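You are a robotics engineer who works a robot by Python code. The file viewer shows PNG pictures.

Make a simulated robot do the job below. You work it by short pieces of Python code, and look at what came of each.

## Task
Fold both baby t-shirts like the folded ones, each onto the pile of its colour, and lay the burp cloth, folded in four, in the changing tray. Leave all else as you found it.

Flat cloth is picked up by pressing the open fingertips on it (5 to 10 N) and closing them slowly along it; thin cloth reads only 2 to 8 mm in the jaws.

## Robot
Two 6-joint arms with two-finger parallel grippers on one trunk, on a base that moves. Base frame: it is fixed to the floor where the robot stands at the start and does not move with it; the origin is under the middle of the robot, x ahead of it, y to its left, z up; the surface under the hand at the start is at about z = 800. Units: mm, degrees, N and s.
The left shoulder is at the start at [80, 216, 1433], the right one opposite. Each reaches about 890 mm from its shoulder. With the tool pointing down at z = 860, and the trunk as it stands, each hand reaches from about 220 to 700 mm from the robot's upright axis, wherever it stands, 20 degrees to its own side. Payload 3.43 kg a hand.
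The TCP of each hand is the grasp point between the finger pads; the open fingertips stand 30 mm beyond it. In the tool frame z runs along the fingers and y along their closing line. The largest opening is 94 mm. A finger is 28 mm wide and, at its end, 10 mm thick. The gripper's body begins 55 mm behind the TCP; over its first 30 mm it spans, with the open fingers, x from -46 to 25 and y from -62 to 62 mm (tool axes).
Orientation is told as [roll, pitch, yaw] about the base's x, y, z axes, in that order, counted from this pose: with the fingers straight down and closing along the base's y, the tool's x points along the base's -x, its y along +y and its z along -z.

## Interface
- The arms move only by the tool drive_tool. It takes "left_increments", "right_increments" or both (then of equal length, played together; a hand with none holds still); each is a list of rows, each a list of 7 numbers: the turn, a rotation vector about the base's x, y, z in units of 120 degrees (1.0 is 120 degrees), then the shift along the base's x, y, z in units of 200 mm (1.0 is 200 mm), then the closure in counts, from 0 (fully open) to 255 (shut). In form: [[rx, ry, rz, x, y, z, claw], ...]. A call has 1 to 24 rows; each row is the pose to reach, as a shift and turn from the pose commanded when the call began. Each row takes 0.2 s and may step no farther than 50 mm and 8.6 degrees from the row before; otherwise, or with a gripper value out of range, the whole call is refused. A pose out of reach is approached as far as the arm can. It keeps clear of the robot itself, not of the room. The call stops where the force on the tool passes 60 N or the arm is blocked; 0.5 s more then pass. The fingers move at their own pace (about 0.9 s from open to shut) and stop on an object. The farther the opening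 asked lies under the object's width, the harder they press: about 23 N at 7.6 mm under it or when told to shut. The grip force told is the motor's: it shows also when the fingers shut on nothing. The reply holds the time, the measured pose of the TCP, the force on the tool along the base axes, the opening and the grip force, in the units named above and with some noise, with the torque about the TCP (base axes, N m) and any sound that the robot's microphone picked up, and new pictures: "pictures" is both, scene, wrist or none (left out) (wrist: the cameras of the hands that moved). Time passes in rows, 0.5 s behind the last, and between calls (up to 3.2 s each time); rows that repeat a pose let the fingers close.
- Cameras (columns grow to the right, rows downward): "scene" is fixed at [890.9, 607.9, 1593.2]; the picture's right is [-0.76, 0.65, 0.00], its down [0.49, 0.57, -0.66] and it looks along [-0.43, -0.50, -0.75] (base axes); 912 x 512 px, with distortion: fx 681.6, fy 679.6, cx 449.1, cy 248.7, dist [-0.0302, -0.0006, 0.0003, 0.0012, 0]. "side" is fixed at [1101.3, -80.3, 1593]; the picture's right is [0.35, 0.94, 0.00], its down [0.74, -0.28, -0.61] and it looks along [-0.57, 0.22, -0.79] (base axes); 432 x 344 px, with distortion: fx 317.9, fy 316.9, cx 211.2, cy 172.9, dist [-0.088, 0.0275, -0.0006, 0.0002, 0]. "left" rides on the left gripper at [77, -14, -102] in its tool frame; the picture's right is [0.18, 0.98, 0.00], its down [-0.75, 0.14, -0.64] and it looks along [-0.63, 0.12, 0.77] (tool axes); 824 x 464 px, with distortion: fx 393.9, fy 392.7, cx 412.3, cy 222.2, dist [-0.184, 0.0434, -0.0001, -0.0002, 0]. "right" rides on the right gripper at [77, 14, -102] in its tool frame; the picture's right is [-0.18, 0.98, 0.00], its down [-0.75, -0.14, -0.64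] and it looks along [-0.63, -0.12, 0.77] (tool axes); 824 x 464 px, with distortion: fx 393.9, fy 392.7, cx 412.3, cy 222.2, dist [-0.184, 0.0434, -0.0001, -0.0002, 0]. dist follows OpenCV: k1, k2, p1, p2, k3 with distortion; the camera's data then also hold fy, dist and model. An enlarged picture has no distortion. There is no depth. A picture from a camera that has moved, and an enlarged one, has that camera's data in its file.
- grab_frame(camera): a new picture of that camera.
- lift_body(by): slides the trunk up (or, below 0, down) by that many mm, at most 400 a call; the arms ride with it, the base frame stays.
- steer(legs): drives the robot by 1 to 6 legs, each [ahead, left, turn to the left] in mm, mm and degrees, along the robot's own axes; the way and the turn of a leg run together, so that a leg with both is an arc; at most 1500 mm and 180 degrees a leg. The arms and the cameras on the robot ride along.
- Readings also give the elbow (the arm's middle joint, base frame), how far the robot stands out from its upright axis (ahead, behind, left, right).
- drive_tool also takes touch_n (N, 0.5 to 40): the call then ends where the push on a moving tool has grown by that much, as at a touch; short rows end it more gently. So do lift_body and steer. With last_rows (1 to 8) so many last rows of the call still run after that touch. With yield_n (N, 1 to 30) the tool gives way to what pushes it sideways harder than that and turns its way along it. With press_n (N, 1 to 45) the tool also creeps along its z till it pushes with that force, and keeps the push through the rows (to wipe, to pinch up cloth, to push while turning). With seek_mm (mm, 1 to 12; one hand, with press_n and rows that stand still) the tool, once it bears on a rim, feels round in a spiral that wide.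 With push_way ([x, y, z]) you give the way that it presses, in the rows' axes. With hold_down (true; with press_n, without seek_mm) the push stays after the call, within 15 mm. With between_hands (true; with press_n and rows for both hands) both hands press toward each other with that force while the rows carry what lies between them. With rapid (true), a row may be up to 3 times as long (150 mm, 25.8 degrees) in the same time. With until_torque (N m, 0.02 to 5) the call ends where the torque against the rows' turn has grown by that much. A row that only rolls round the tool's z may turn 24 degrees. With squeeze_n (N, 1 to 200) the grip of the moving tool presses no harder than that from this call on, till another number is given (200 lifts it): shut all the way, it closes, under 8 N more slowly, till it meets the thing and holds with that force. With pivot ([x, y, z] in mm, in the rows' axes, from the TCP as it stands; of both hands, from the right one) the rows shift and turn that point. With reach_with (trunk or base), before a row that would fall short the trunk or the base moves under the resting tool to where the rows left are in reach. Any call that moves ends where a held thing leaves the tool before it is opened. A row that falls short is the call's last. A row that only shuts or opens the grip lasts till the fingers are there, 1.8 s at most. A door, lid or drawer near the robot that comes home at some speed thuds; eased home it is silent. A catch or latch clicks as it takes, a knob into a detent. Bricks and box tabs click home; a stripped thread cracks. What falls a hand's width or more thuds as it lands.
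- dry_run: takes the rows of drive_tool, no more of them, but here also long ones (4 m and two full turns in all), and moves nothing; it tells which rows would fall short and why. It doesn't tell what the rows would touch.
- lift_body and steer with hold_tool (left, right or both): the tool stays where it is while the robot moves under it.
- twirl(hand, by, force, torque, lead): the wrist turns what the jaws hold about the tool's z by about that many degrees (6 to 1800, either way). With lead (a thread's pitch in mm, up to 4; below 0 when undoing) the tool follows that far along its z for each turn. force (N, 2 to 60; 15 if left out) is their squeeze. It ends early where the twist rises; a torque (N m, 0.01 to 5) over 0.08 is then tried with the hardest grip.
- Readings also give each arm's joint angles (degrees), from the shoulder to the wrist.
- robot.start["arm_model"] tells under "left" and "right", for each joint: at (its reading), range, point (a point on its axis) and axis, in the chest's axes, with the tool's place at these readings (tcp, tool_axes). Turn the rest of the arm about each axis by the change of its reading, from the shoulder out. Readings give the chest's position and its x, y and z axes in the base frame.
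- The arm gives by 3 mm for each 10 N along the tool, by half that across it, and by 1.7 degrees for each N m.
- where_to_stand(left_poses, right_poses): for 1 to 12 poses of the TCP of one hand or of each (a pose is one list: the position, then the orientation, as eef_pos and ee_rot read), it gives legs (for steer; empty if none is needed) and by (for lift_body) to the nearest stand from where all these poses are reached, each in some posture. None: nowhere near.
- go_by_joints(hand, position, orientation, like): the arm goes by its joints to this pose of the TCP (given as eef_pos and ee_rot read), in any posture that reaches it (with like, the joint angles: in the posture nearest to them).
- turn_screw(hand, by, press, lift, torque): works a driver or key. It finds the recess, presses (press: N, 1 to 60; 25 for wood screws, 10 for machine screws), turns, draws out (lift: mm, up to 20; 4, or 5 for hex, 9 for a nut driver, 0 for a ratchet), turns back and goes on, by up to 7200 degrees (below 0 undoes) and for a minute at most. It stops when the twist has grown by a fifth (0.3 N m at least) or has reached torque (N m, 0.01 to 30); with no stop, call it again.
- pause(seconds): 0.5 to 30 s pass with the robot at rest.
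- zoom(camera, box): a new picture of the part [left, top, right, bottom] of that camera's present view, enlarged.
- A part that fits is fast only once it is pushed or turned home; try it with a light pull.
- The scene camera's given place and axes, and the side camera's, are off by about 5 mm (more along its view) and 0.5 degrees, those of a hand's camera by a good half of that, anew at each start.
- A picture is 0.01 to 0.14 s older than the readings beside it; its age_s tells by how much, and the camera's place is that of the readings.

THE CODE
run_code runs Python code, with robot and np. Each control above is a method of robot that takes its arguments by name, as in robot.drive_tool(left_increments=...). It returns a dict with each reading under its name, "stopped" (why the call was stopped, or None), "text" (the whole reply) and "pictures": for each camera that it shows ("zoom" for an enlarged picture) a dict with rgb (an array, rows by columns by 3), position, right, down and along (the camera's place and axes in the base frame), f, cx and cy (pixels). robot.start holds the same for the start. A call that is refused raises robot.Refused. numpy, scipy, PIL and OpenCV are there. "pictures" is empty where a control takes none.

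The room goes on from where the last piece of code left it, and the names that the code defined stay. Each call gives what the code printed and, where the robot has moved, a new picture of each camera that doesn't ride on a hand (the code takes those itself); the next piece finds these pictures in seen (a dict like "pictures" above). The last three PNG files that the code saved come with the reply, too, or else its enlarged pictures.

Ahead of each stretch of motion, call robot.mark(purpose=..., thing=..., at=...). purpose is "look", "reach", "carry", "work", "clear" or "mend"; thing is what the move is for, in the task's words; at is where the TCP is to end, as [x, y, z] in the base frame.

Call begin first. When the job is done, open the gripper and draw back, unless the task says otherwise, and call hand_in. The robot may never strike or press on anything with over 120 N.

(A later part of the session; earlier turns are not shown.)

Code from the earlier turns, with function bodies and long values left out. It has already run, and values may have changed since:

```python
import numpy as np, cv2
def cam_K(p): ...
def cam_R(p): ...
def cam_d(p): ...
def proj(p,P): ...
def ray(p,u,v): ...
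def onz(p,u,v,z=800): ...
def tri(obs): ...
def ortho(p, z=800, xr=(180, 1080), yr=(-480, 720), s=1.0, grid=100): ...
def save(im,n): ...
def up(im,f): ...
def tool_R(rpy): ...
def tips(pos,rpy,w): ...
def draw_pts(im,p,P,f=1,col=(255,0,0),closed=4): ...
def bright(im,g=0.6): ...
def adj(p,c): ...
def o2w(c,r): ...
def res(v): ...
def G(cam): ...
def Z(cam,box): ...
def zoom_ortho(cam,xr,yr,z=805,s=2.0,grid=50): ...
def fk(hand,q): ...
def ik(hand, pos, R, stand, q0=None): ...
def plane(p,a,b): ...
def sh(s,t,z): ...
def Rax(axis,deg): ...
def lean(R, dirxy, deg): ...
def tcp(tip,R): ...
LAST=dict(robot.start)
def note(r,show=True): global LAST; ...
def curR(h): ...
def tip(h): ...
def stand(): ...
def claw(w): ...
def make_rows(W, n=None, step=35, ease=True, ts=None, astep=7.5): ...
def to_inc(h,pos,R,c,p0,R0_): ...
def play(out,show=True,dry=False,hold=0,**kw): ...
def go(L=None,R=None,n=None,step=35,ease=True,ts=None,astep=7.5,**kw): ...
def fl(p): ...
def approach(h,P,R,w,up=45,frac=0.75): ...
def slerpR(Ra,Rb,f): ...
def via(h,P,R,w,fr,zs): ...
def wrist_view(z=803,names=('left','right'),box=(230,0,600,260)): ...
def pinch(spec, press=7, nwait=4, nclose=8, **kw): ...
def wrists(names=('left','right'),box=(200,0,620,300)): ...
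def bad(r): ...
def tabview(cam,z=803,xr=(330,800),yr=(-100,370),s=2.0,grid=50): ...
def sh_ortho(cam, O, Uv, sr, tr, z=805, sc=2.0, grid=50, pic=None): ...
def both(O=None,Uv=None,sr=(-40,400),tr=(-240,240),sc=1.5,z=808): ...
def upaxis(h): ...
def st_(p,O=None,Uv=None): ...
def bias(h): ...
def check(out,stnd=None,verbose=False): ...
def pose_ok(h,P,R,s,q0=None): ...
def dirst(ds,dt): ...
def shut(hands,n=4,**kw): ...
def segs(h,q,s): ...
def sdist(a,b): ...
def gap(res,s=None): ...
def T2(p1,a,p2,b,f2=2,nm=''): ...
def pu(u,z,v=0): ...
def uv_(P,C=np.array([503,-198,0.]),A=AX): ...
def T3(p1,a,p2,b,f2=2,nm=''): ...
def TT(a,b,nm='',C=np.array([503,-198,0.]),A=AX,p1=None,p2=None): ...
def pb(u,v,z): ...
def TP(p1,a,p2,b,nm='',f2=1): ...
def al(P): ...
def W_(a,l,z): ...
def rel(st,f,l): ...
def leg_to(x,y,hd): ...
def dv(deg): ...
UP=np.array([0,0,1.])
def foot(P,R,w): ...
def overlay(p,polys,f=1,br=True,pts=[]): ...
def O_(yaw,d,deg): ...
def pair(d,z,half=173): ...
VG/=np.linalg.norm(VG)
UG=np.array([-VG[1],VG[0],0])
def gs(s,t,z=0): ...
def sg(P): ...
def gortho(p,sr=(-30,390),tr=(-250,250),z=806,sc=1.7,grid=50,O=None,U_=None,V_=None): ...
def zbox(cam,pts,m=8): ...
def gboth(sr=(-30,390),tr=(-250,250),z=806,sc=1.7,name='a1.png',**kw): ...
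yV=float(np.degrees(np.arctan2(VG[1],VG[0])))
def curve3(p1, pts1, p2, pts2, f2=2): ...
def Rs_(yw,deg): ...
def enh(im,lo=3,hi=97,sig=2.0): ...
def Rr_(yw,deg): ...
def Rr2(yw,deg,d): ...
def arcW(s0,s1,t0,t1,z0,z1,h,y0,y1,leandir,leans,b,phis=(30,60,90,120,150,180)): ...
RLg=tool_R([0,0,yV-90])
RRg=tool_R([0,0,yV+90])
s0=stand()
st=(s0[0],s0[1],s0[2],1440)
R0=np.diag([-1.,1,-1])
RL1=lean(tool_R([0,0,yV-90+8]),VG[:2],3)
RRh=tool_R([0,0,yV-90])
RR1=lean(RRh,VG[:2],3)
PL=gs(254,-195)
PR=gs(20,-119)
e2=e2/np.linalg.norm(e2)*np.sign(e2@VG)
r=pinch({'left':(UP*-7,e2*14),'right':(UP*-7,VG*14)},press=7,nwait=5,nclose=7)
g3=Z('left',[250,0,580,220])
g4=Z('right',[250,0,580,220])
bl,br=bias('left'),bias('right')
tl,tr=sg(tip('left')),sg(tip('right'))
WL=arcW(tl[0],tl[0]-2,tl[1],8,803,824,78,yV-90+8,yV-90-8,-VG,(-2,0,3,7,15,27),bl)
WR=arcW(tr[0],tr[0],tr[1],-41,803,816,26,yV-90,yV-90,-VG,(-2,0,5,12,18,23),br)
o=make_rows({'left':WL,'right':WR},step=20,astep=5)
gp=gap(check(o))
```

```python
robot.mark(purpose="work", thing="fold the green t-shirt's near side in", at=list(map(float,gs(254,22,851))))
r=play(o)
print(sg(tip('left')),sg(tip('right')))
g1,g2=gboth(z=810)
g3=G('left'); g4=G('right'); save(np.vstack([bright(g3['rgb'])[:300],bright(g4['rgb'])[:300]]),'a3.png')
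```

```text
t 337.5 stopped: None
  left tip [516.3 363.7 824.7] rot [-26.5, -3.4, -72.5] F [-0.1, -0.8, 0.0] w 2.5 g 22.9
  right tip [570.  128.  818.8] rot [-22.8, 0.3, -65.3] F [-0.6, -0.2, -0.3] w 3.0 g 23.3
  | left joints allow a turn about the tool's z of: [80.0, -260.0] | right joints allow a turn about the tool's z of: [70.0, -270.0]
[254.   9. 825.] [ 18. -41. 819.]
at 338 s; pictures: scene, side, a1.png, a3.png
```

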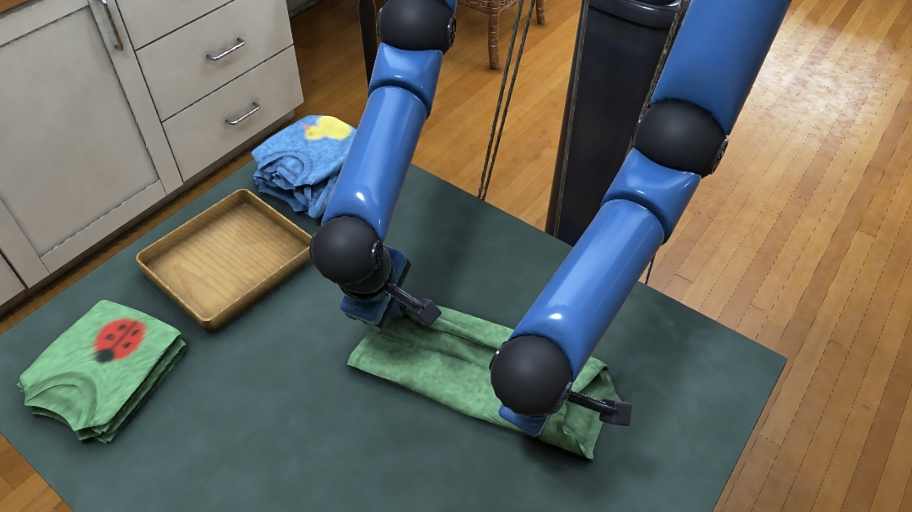

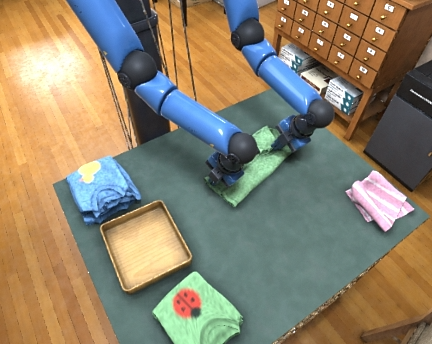

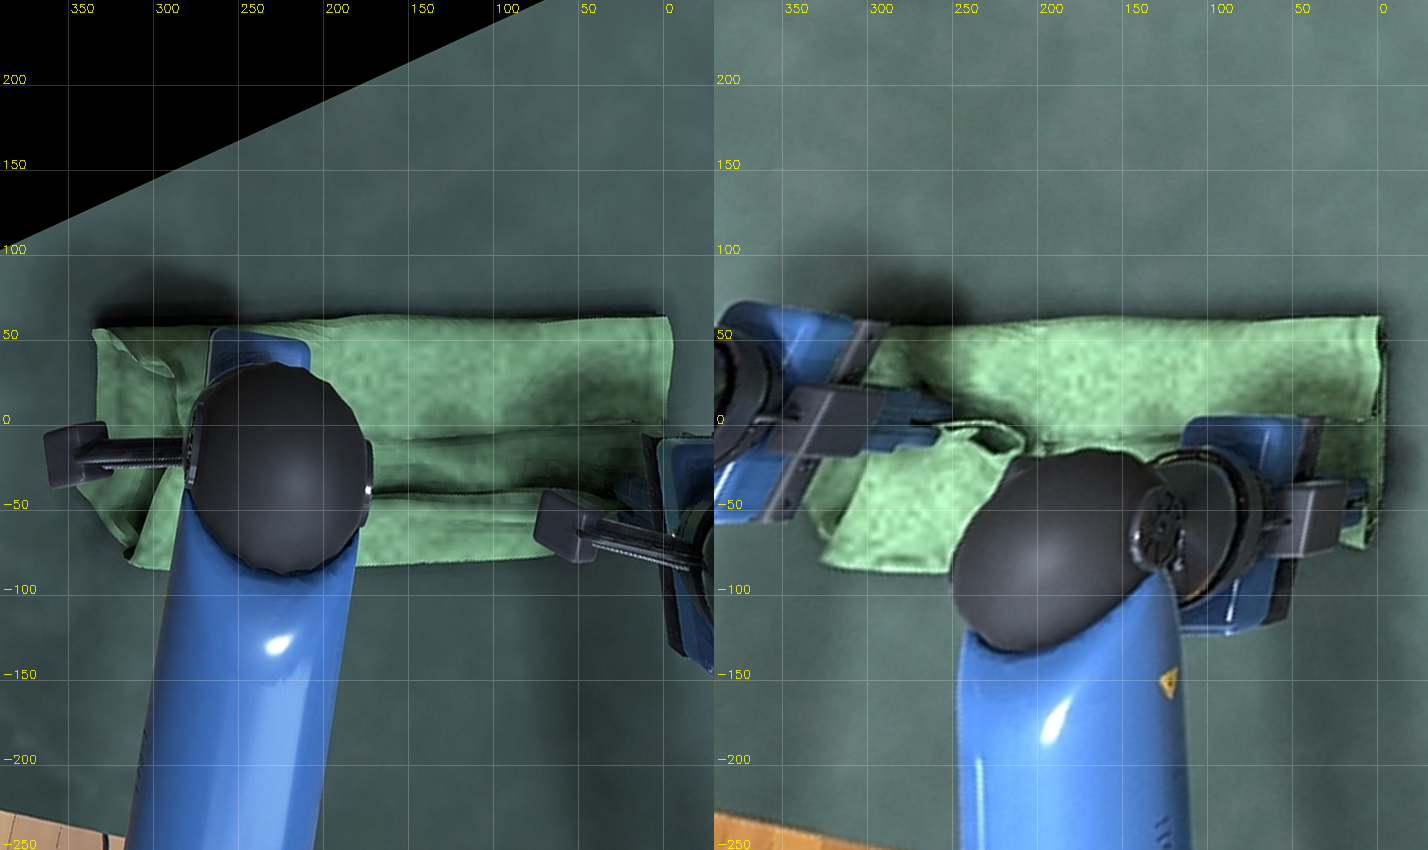

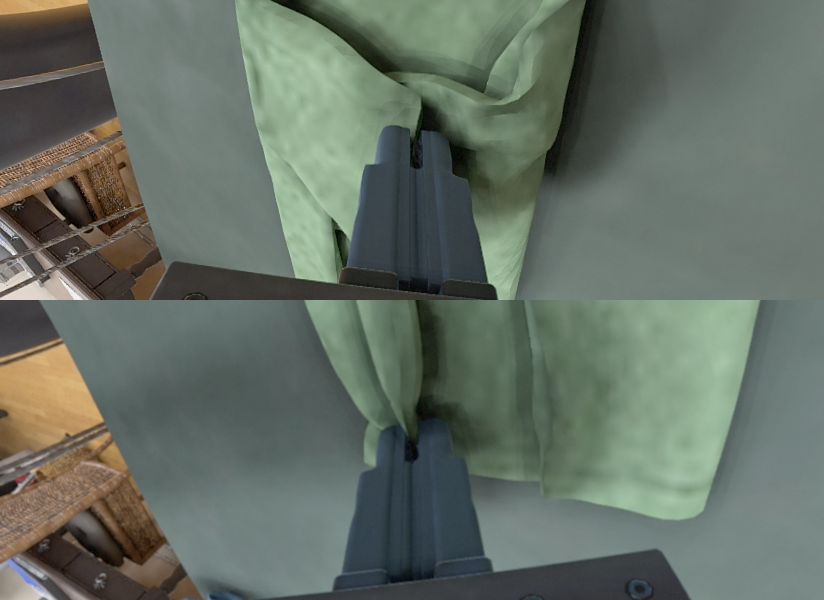

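```python
def Rn(y,ln): return lean(tool_R([0,0,y]),-VG[:2],ln)
yl=yV-98; yr=yV-90
WL=[(gs(254,24,823),Rn(yl,27),None),(gs(254,26,823),Rn(yl,27),18),(gs(254,54,822),Rn(yl,21),20),(gs(258,66,865),Rn(yl,12),26)]
WR=[(gs(19,-29,815),Rn(yr,23),None),(gs(19,-27,815),Rn(yr,22),18),(gs(19,1,816),Rn(yr,14),20),(gs(19,10,860),Rn(yr,8),26)]
o=make_rows({'left':WL,'right':WR},n=14,ts=[0.22,0.43,0.72,1.0],ease=False)
play(o,dry=True); gp=gap(check(o)); print(gp)
if gp>25: r=play(o)
g1,g2=gboth(z=812)
g3=G('left'); g4=G('right'); save(np.vstack([bright(g3['rgb'])[:300],bright(g4['rgb'])[:300]]),'a3.png')
```

```text
dry 14 rows: every row is in reach
left err 0.0 min [   3.   19.    0.   55.    2. -106.  -88.] max [   3.   26.    0.   75.    5. -101.  -88.] elbow z 1110.0
right err 0.0 min [-25.  24.   0.  41.   2. -98. 101.] max [-24.  33.   0.  66.   4. -92. 102.] elbow z 1126.0
arm gap [ 97  97  97  97  97  97  98  98  99  99 100 100 101 101]
97.17939910210134
t 340.9 stopped: None
  left tip [565.  390.6 864.6] rot [-12.1, -1.9, -73.1] F [-0.1, -0.1, 0.2] w 25.2 g 0.0
  right tip [615.7 149.6 858.2] rot [-8.1, -0.1, -65.3] F [0.3, -0.2, -0.2] w 25.5 g 0.0
  | left joints allow a turn about the tool's z of: [80.0, -260.0] | right joints allow a turn about the tool's z of: [70.0, -270.0]
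at 341 s; pictures: scene, side, a1.png, a3.png
```

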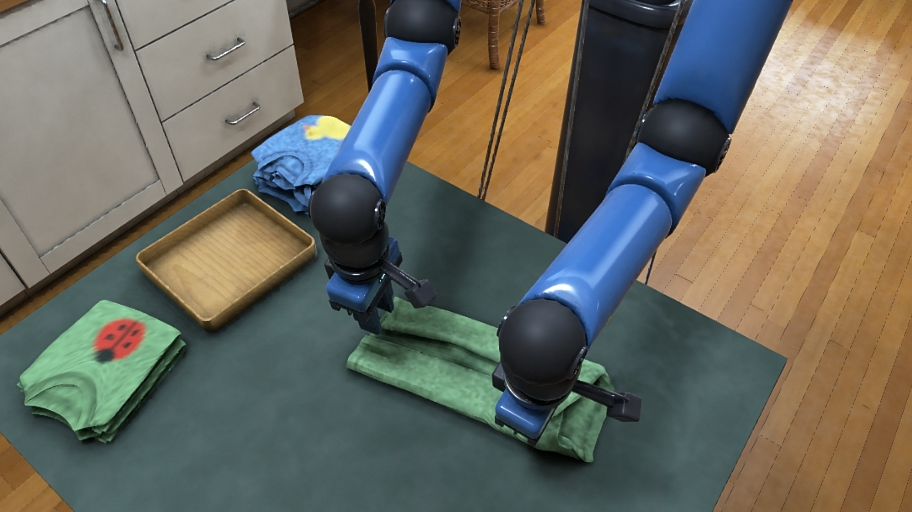

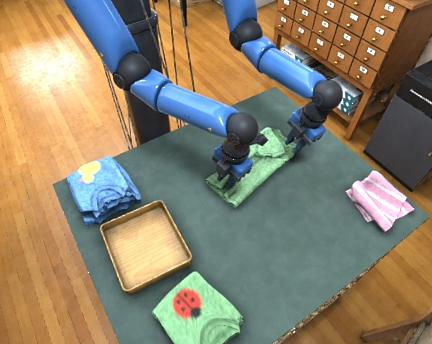

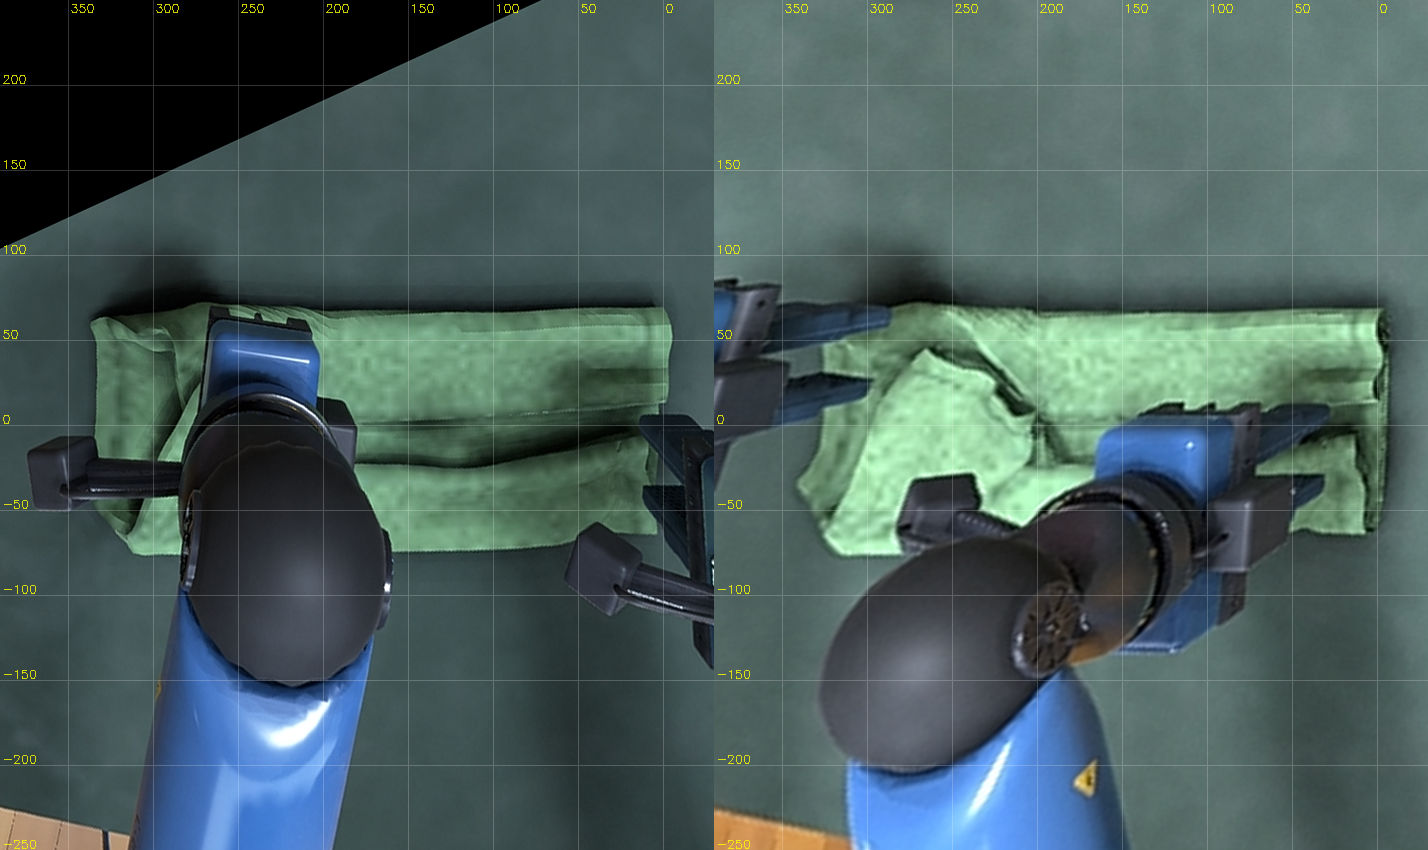

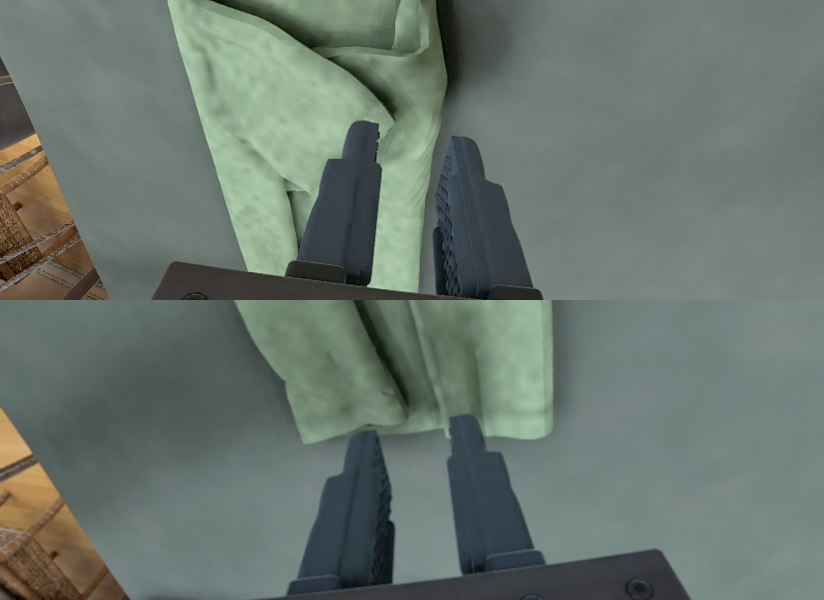

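```python
def toolST(ls,lt,yaw):
    # fingers swing by ls toward +s and by lt toward +t (lt about the closing axis first)
    R=tool_R([0,0,yaw]); R=lean(R,VG[:2],lt); return lean(R,UG[:2],ls)
def quick(h,P,R,st):
    x,y,hd,cz=st; sgn=1 if h=='left' else -1
    S=np.r_[rel(st,80,216*sgn),cz]; Wp=P-235*R[:,2]; d=Wp-S; rho=np.hypot(d[0],d[1]); D=np.linalg.norm(d)
    j1=(np.degrees(np.arctan2(d[1],d[0]))-hd+180)%360-180
    cross=-j1*sgn
    if D>683: return cross,D,999,0
    a=np.arccos(np.clip((364**2+D**2-320**2)/(2*364*D),-1,1)); al_=np.arctan2(rho,-d[2]); up_=al_-a
    E=S+364*np.array([np.sin(up_)*d[0]/rho,np.sin(up_)*d[1]/rho,-np.cos(up_)]); f=(Wp-E)/320
    return cross,D,np.degrees(np.arccos(np.clip(f@R[:,2],-1,1))),np.degrees(up_)
print(quick('left',tip('left'),curR('left'),stand()),LAST['left_joint angles'])
def fold_poses(le):
    out=[]
    for s,z,ls in [(15,803,8),(60,900,3),(160,945,-3),(250,915,-le*0.55),(305,832,-le),(335,832,-le*0.8)]:
        out+= [('left',gs(s,50,z),toolST(ls,0,yV)),('right',gs(s,-47,z),toolST(ls+ (4 if s<100 else 0),22,yV))]
    return out
res=[]
for le in (15,25,35):
    PP=fold_poses(le)
    for a_ in (150,120,90,60):
        for l_ in range(-60,240,20):
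            if np.hypot(a_-345,l_-450)<350: continue
            B=W_(a_,l_,0)
            for hd in range(0,60,5):
                for cz in (1380,1410,1440,1470):
                    m_=1e9
                    for h,P,R in PP:
                        c,D,j6,j2=quick(h,P,R,(B[0],B[1],hd,cz))
                        m_=min(m_,(50-c)*3,(668-D),(111-j6)*3,(j2+35)*3)
                        if m_<-40: break
                    res.append((round(m_,1),le,a_,l_,hd,cz))
    print(sorted([q for q in res if q[1]==le],reverse=True)[:4])
```

```text
(np.float64(-3.4192528581482122), np.float64(585.7143888657749), np.float64(99.19163267536115), np.float64(24.81984523981531)) [3.0, 18.5, 0.0, 75.9, 2.4, -106.3, -87.8]
[(np.float64(-13.3), 15, 150, -60, 40, 1380), (np.float64(-17.5), 15, 150, -20, 35, 1380), (np.float64(-18.8), 15, 150, -40, 35, 1380), (np.float64(-19.9), 15, 150, -60, 35, 1410)]
[(np.float64(-13.3), 25, 150, -60, 40, 1380), (np.float64(-21.1), 25, 150, -20, 35, 1380), (np.float64(-22.2), 25, 150, -40, 35, 1380), (np.float64(-29.8), 25, 150, 20, 30, 1380)]
[(np.float64(-33.3), 35, 150, 20, 30, 1380), (np.float64(-40.0), 35, 90, 20, 10, 1410), (np.float64(-40.0), 35, 90, 20, 10, 1380), (np.float64(-40.3), 35, 90, 80, 5, 1410)]
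at 341 s; pictures: none, as the robot has not moved
```

```python
def margin(PP,st):
    m_=1e9
    for h,P,R in PP:
        c,D,j6,j2=quick(h,P,R,st)
        m_=min(m_,(49-c)*3,(665-D),(103-j6)*3,(j2+27)*3)
    return m_
def poses(lst,ltl=0,ltr=22):
    out=[]
    for s,z,ls in lst: out+= [('left',gs(s,50,z),toolST(ls,ltl,yV)),('right',gs(s,-47,z),toolST(ls,ltr,yV))]
    return out
for ride in (130,160):
  for le in (25,35,45):
    P1_=poses([(15,803,8),(45,880,5),(160-ride/2,928,0)]); P2_=poses([(160+ride/2,928,0),(275,890,-le*0.6),(305,832,-le),(335,832,-le*0.8)])
    res=[]
    for a_ in (150,125,100):
        for l_ in range(-140,140,20):
            B=W_(a_,l_,0); B2=B+UG*ride
            for hd in range(0,60,5):
                for cz in (1410,1440,1470):
                    res.append((round(min(margin(P1_,(B[0],B[1],hd,cz)),margin(P2_,(B2[0],B2[1],hd,cz))),1),a_,l_,hd,cz))
    print(ride,le,[tuple(map(float,q)) for q in sorted(res,reverse=True)[:3]])
print(al([stand()[0],stand()[1],0]))
```

```text
130 25 [(-11.3, 150.0, -80.0, 35.0, 1410.0), (-12.4, 150.0, -100.0, 35.0, 1410.0), (-14.0, 150.0, -120.0, 35.0, 1410.0)]
130 35 [(-14.8, 150.0, -80.0, 35.0, 1410.0), (-16.3, 150.0, -100.0, 35.0, 1410.0), (-16.4, 150.0, -60.0, 35.0, 1410.0)]
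130 45 [(-16.9, 150.0, -60.0, 35.0, 1410.0), (-24.9, 150.0, -20.0, 30.0, 1410.0), (-26.6, 150.0, -40.0, 30.0, 1410.0)]
160 25 [(-7.7, 150.0, -100.0, 35.0, 1410.0), (-9.6, 150.0, -120.0, 35.0, 1410.0), (-11.1, 125.0, -100.0, 30.0, 1410.0)]
160 35 [(-11.3, 150.0, -80.0, 35.0, 1410.0), (-12.1, 150.0, -100.0, 35.0, 1410.0), (-13.7, 150.0, -120.0, 35.0, 1410.0)]
160 45 [(-14.2, 150.0, -80.0, 35.0, 1410.0), (-16.4, 150.0, -60.0, 35.0, 1410.0), (-19.9, 150.0, -20.0, 30.0, 1410.0)]
[130.  34.]
at 341 s; pictures: none, as the robot has not moved
```

```python
def show(PP,st):
    for h,P,R in PP:
        q,e=pose_ok(h,P,R,st); print('  ',h[0],sg(P),q,e,np.round(quick(h,P,R,st)))
for a_,l_,hd,cz in [(130,34,11.7,1440),(145,-20,25,1430)]:
    B=W_(a_,l_,0); B2=B+UG*140
    print(a_,l_,hd,cz)
    show(poses([(15,803,8),(45,880,5),(90,925,0)]),(B[0],B[1],hd,cz)); show(poses([(230,925,0),(275,890,-18),(305,832,-30),(335,832,-25)]),(B2[0],B2[1],hd,cz))
```

```text
130 34 11.7 1440
   l [ 15.  50. 803.] [-28.  37.   0.  35.  -6. -77.  43.] 0.0 [ 29. 671.  70.  43.]
   r [ 15. -47. 803.] [-25.  -5.   0.  91.   3. -63.  13.] 0.0 [ 25. 529.  57.   1.]
   l [ 45.  50. 880.] [-25.  26.   0.  68.  -4. -97.  38.] 0.0 [ 25. 604.  90.  31.]
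   r [ 45. -47. 880.] [-32.  -4.   0. 104.  -3. -78.  20.] 0.0 [ 32. 477.  71.   2.]
   l [ 90.  50. 925.] [ -19.   19.    0.   86.    0. -105.   32.] 0.0 [ 19. 548.  99.  25.]
   r [ 90. -47. 925.] [-42.   1.   0. 107. -10. -89.  27.] 0.0 [ 42. 465.  82.   7.]
   l [230.  50. 925.] [ -19.   19.    0.   86.    0. -105.   32.] 0.0 [ 19. 548.  99.  25.]
   r [230. -47. 925.] [-42.   1.   0. 107. -10. -89.  27.] 0.0 [ 42. 465.  82.   7.]
   l [275.  50. 890.] [ -5.  11.   0.  90.  17. -95.  20.] 0.0 [  5. 533.  88.  16.]
   r [275. -47. 890.] [-55.  11.   0.  87. -28. -92.  36.] 0.0 [ 55. 545.  86.  17.]
   l [305.  50. 832.] [  5.   8.   0.  79.  30. -84.   5.] 0.0 [ -5. 572.  78.  14.]
   r [305. -47. 832.] [-62.  22.   0.  57. -36. -87.  47.] 0.0 [ 62. 633.  81.  28.]
   l [335.  50. 832.] [  7.   8.   0.  81.  25. -87.   5.] 0.0 [ -7. 564.  81.  14.]
   r [335. -47. 832.] [-63.  24.   0.  56. -33. -85.  49.] 0.0 [ 63. 635.  79.  29.]
145 -20 25 1430
   l [ 15.  50. 803.] [-36.  41.   0.  29.  -7. -74.  38.] 0.0 [ 36. 677.  68.  47.]
   r [ 15. -47. 803.] [-23. -11.   0.  99.  -2. -65.  25.] 0.0 [ 23. 498.  58.  -6.]
   l [ 45.  50. 880.] [-33.  29.   0.  65.  -4. -96.  32.] 0.0 [ 33. 614.  90.  35.]
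   r [ 45. -47. 880.] [-30.  -9.   0. 111.  -7. -81.  31.] 0.0 [ 30. 448.  74.  -3.]
   l [ 90.  50. 925.] [ -26.   24.    0.   82.    0. -105.   26.] 0.0 [ 26. 564.  98.  29.]
   r [ 90. -47. 925.] [-40.  -2.   0. 112. -14. -93.  37.] 0.0 [ 40. 443.  87.   4.]
   l [230.  50. 925.] [ -26.   24.    0.   82.    0. -105.   26.] 0.0 [ 26. 564.  98.  29.]
   r [230. -47. 925.] [-40.  -2.   0. 112. -14. -93.  37.] 0.0 [ 40. 443.  87.   4.]
   l [275.  50. 890.] [-13.  16.   0.  84.  18. -96.  15.] 0.0 [ 13. 555.  90.  22.]
   r [275. -47. 890.] [-51.  10.   0.  90. -28. -98.  44.] 0.0 [ 52. 534.  92.  16.]
   l [305.  50. 832.] [ -3.  15.   0.  72.  30. -86.   1.] 0.0 [  3. 595.  80.  21.]
   r [305. -47. 832.] [-57.  22.   0.  59. -35. -93.  53.] 0.0 [ 57. 628.  88.  27.]
   l [335.  50. 832.] [ -2.  15.   0.  74.  25. -88.   1.] 0.0 [  2. 589.  82.  21.]
   r [335. -47. 832.] [-58.  23.   0.  58. -32. -91.  55.] 0.0 [ 58. 631.  85.  29.]
at 341 s; pictures: none, as the robot has not moved
```

```python
s0=stand()
st=(s0[0],s0[1],30,1405)
show([('right',gs(310,0,805),toolST(-5,0,yV)),('right',gs(270,0,890),toolST(0,4,yV)),('right',gs(165,0,945),toolST(10,10,yV)),('right',gs(70,0,915),toolST(35,5,yV)),('right',gs(30,0,840),toolST(55,0,yV)),('right',gs(-15,0,840),toolST(50,0,yV)),('right',gs(165,0,803),toolST(0,0,yV))],st)
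robot.mark(purpose="reach", thing="green t-shirt's collar end", at=list(map(float,gs(310,0,835))))
r=robot.steer(legs=[[0,0,30-s0[2]]]); note(r,False); print(stand(),sg(tip('left')),sg(tip('right')))
WL=[(gs(470,-10,925),tool_R([0,0,-45]),None),(gs(545,-40,950),tool_R([0,0,-20]),30)]
WR=[(gs(225,2,895),toolST(0,0,-25),40),(gs(305,-5,915),toolST(0,0,yV),50)]
o=make_rows({'left':WL,'right':WR},step=28,astep=8)
play(o,dry=True); gp=gap(check(o)); print(gp)
g1,g2=gboth(z=818)
```

```text
r [310.  -0. 805.] [-41.  35.   0.  45.  -3. -84.  47.] 0.0 [ 41. 657.  77.  41.]
   r [270.  -0. 890.] [ -37.   23.    0.   81.   -3. -101.   42.] 0.0 [ 37. 566.  94.  28.]
   r [165.  -0. 945.] [ -24.    8.    0.  110.    4. -105.   31.] 0.0 [ 24. 450.  99.  14.]
   r [ 70.  -0. 915.] [   6.    1.    0.  107.   36. -100.   10.] 0.0 [ -6. 466.  95.   7.]
   r [ 30.   0. 840.] [ 20.   7.   0.  76.  53. -98. -14.] 0.0 [-20. 582.  94.  13.]
   r [-15.   0. 840.] [  25.    8.    0.   78.   48. -102.  -16.] 0.0 [-25. 576.  97.  14.]
   r [165.  -0. 803.] [-26.  14.   0.  78.   0. -92.  31.] 0.0 [ 26. 574.  86.  20.]
(121.4, 64.0, 30.4, 1439.7) [425.   1. 864.] [180.  24. 859.]
dry 11 rows: every row is in reach
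left err 0.0 min [   4.   11.    0.   80.   -0. -113.  -87.] max [  19.   17.    0.  102.    2. -107.  -70.] elbow z 1092.0
right err 0.0 min [ -39.   19.    0.   70.    0. -101.   45.] max [-26.  27.   0.  81.   1. -99. 100.] elbow z 1110.0
arm gap [101  99  99 101 105 110 115 121 117 114 113]
98.77349887083724
at 342 s; pictures: scene, side, a1.png
```

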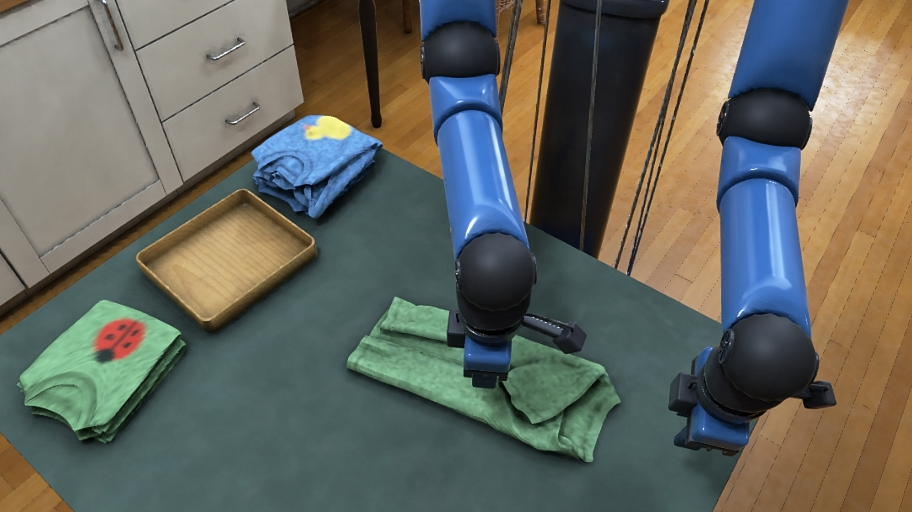

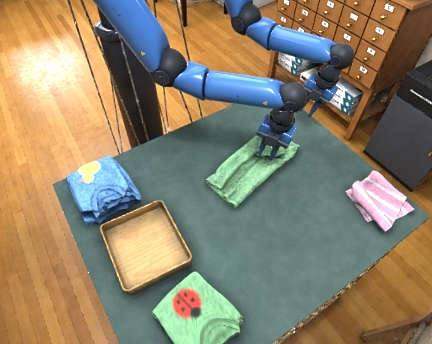

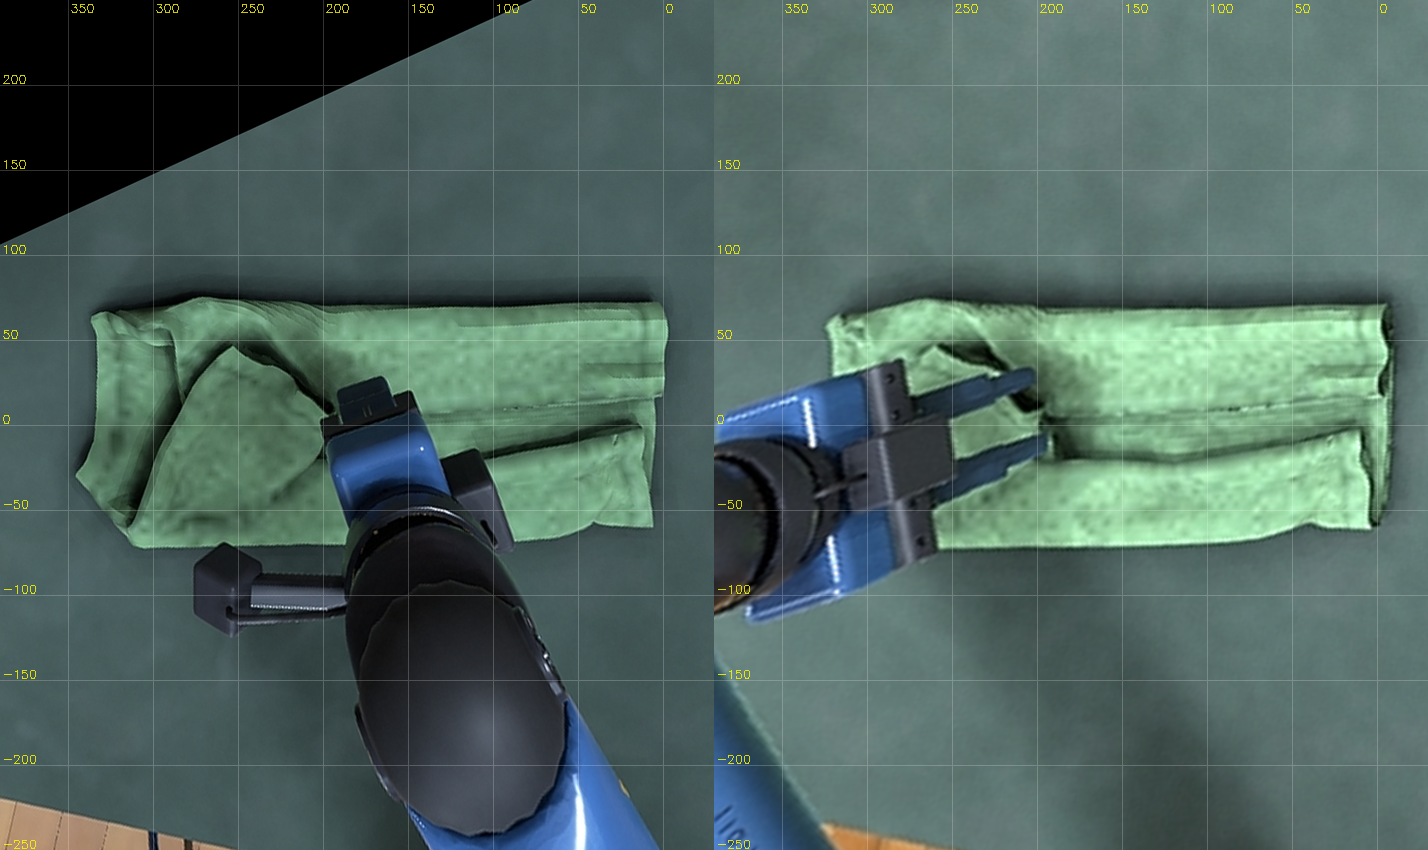

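```python
Rg=toolST(-6,0,yV); Pg=gs(308,-4)
WR=[(gs(230,2,893),toolST(0,0,-25),44),(Pg+UP*910,Rg,60)]
o=make_rows({'left':WL,'right':WR},step=28,astep=8)
r=play(o,show=False)
r=robot.lift_body(by=-48); note(r); print(stand())
g4=Z('right',[220,0,620,230])
save(overlay(g4,foot(Pg+UP*806,Rg,60),br=False),'a3.png')
g5=Z('side',[235,115,320,185]); save(up(g5['rgb'],2),'a2.png')
```

```text
t 346.9 stopped: None
  left tip [351.9 606.4 901.8] rot [-0.1, 0.0, -20.1] F [-0.4, 0.4, 0.0] w 30.1 g 0.1
  right tip [481.2 406.9 862.3] rot [-6.1, 0.4, 24.6] F [-0.9, 0.1, -0.5] w 59.4 g 0.1
(121.4, 64.1, 30.3, 1392.1)
at 347 s; pictures: scene, side, a3.png, a2.png
```

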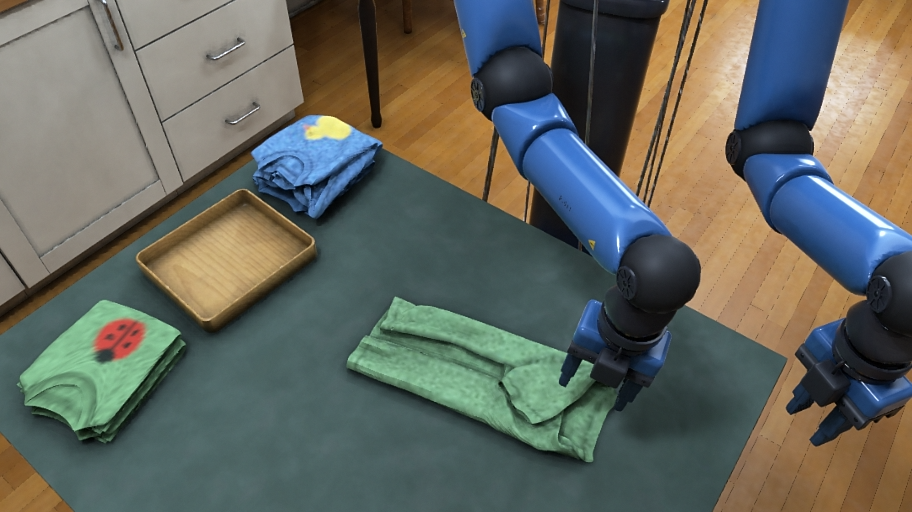

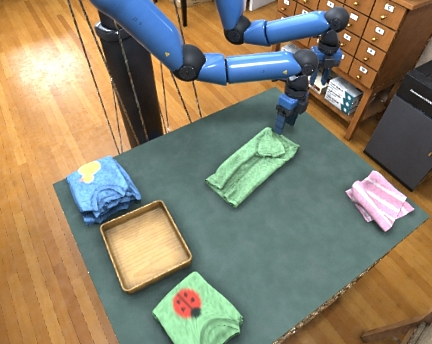

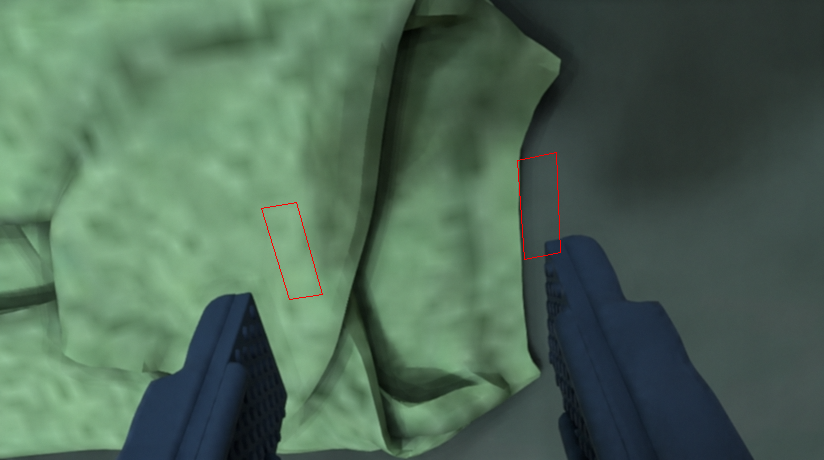

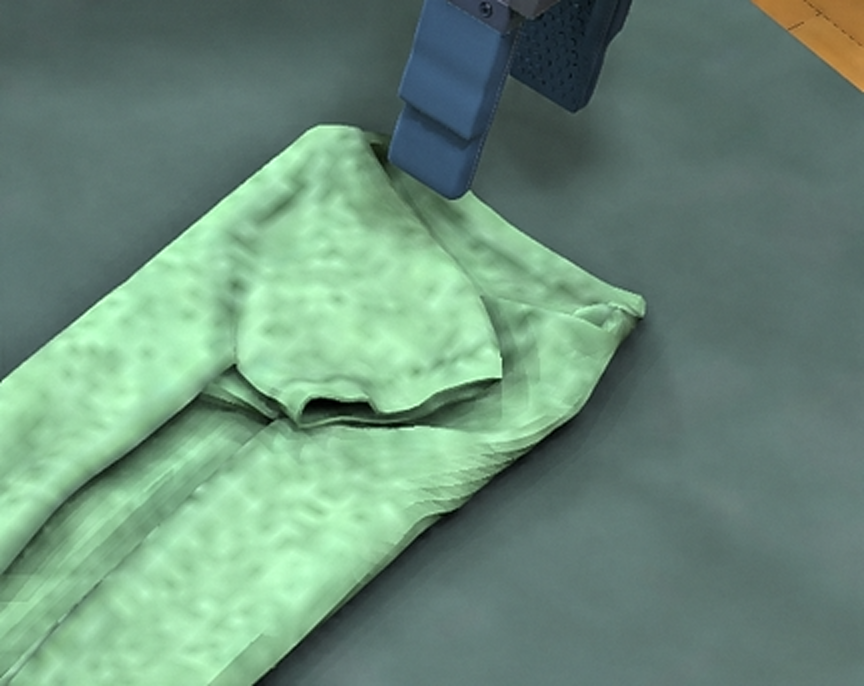

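```python
Pg=gs(310.5,-3)
r=go(R=[(Pg+UP*816,Rg,64)],step=18)
r=pinch({'right':(UP*-7,-UG*28)},press=7,nwait=5,nclose=10)
print(sg(tip('right')),bias('right'))
g4=Z('right',[180,0,660,260]); save(bright(g4['rgb']),'a3.png')
g5=Z('side',[235,115,320,185]); save(up(g5['rgb'],2),'a2.png')
g6=Z('scene',[500,330,660,480]); save(g6['rgb'],'a1.png')
```

```text
t 348.3 stopped: None
  left tip [351.9 606.4 901.6] rot [-0.1, 0.0, -20.1] F [0.0, 0.4, -0.4] w 30.1 g 0.0
  right tip [481.2 409.8 816.2] rot [-6.0, -0.1, 24.7] F [-0.6, 0.1, -0.6] w 63.3 g 0.1
  | right joints allow a turn about the tool's z of: [120.0, -220.0]
t 351.8 stopped: None
  left tip [352.3 606.9 902. ] rot [-0.1, 0.0, -20.1] F [1.0, 0.3, 0.4] w 30.1 g 0.0
  right tip [492.1 386.6 802.7] rot [-5.7, -0.5, 24.9] F [-1.6, 2.0, 6.7] w 5.8 g 2.7
  | right joints allow a turn about the tool's z of: [120.0, -210.0]
[285.  -3. 803.] [-1.28  1.6   4.02]
at 352 s; pictures: scene, side, a3.png, a2.png, a1.png
```

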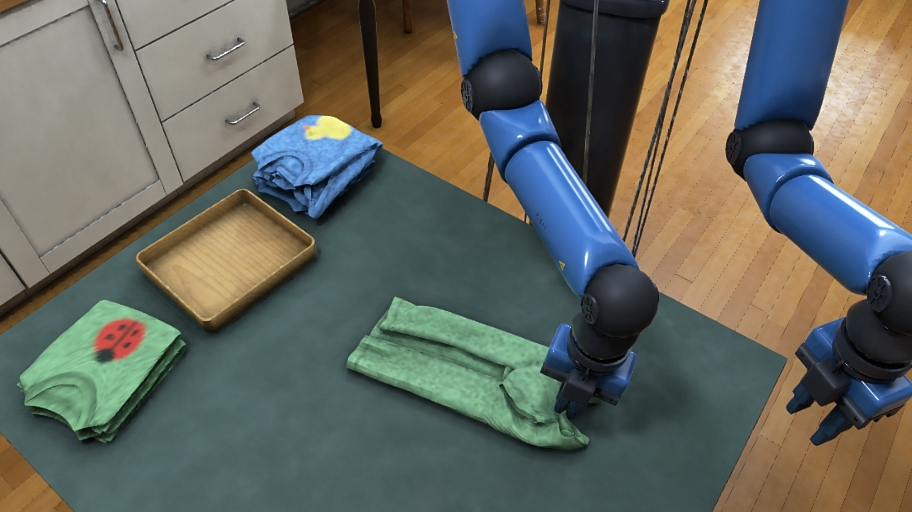

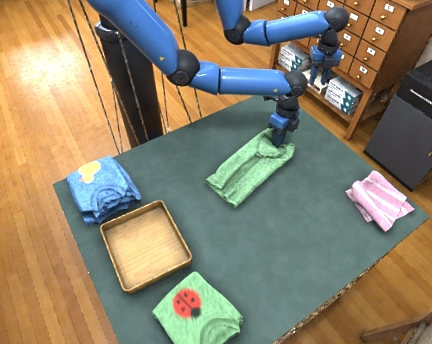

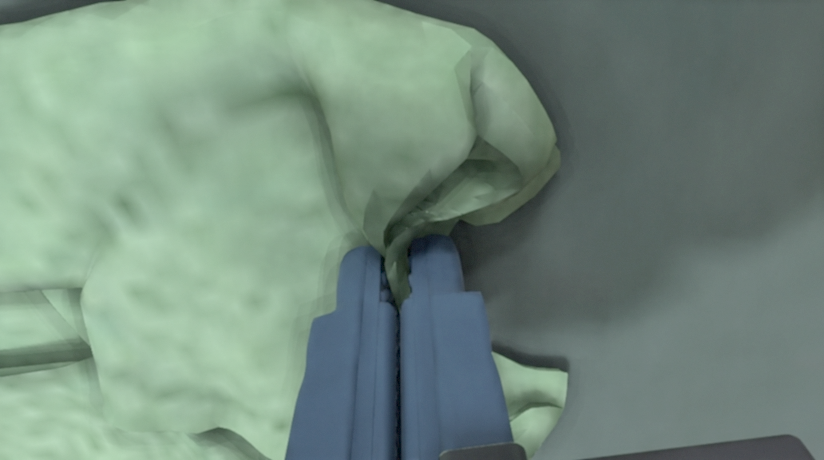

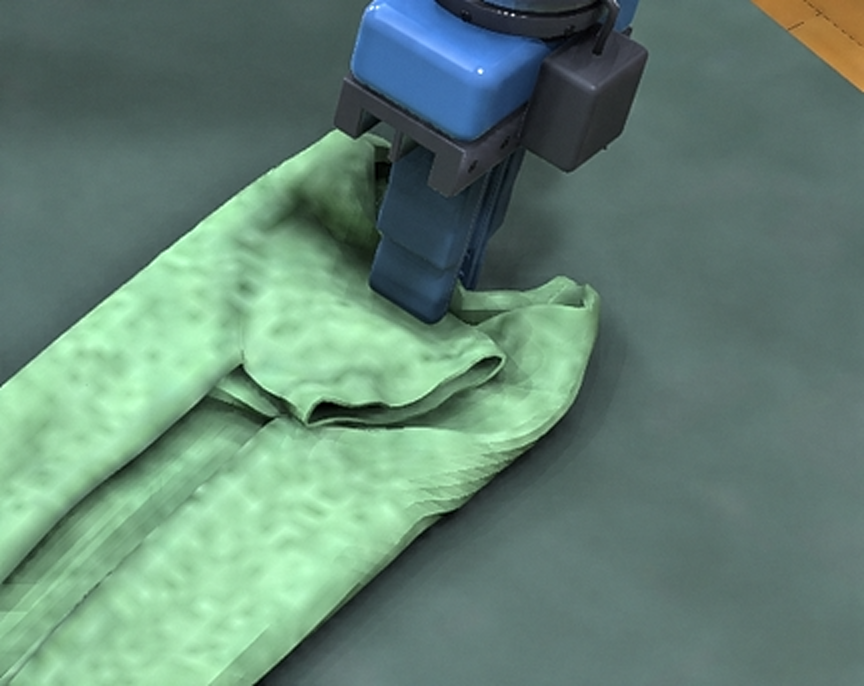

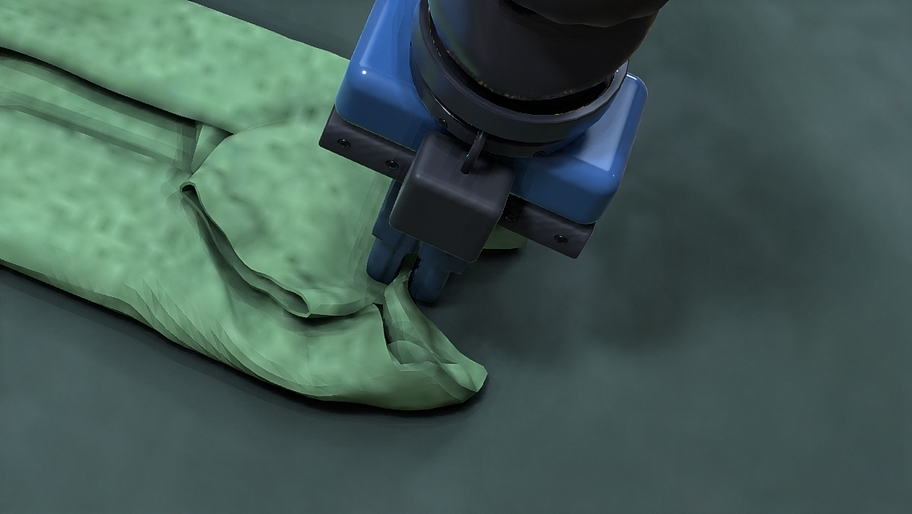

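```python
b=bias('right')
W=[]
for ph,ls,lt in zip((25,55,90,120,150,180),(-3,3,14,30,45,54),(0,5,9,7,3,0)):
    f=ph/180; s=(285+46)/2+(285-46)/2*np.cos(np.radians(ph)); z=804+(840-804)*f+105*np.sin(np.radians(ph))
    W.append((gs(s,-3+f*2,z)+b,toolST(ls,lt,yV),None))
o=make_rows({'right':W},step=20,astep=5)
play(o,dry=True); gp=gap(check(o)); print(gp)
robot.mark(purpose="work", thing="fold the green t-shirt in half", at=list(map(float,tcp(W[-1][0],W[-1][1]))))
if gp>25: r=play(o)
print(sg(tip('right')))
g1,g2=gboth(sr=(-80,260),tr=(-150,150),z=825,sc=2.2)
g4=Z('right',[180,0,660,260]); save(bright(g4['rgb']),'a3.png')
g6=Z('scene',[320,250,560,450]); save(g6['rgb'],'a2.png')
```

```text
dry 20 rows: every row is in reach
right err 0.0 min [ -39.    0.    0.   61.   -4. -106.  -10.] max [ 18.  28.   0. 114.  53. -92.  45.] elbow z 1030.0
arm gap [134 135 134 138 150 166 185 207 228 249 273 297 315 315 315 315 315 315
 315 315]
134.2002623685634
t 356.3 stopped: None
  left tip [352.2 605.9 902.7] rot [-0.1, 0.0, -20.1] F [0.1, 0.4, -0.8] w 30.1 g 0.1
  right tip [594.2 169.7 845.2] rot [53.6, 0.1, 24.7] F [-0.8, -0.7, 0.8] w 5.1 g 2.5
  | right joints allow a turn about the tool's z of: [180.0, -160.0]
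[ 45.  -1. 845.]
at 356 s; pictures: scene, side, a1.png, a3.png, a2.png
```

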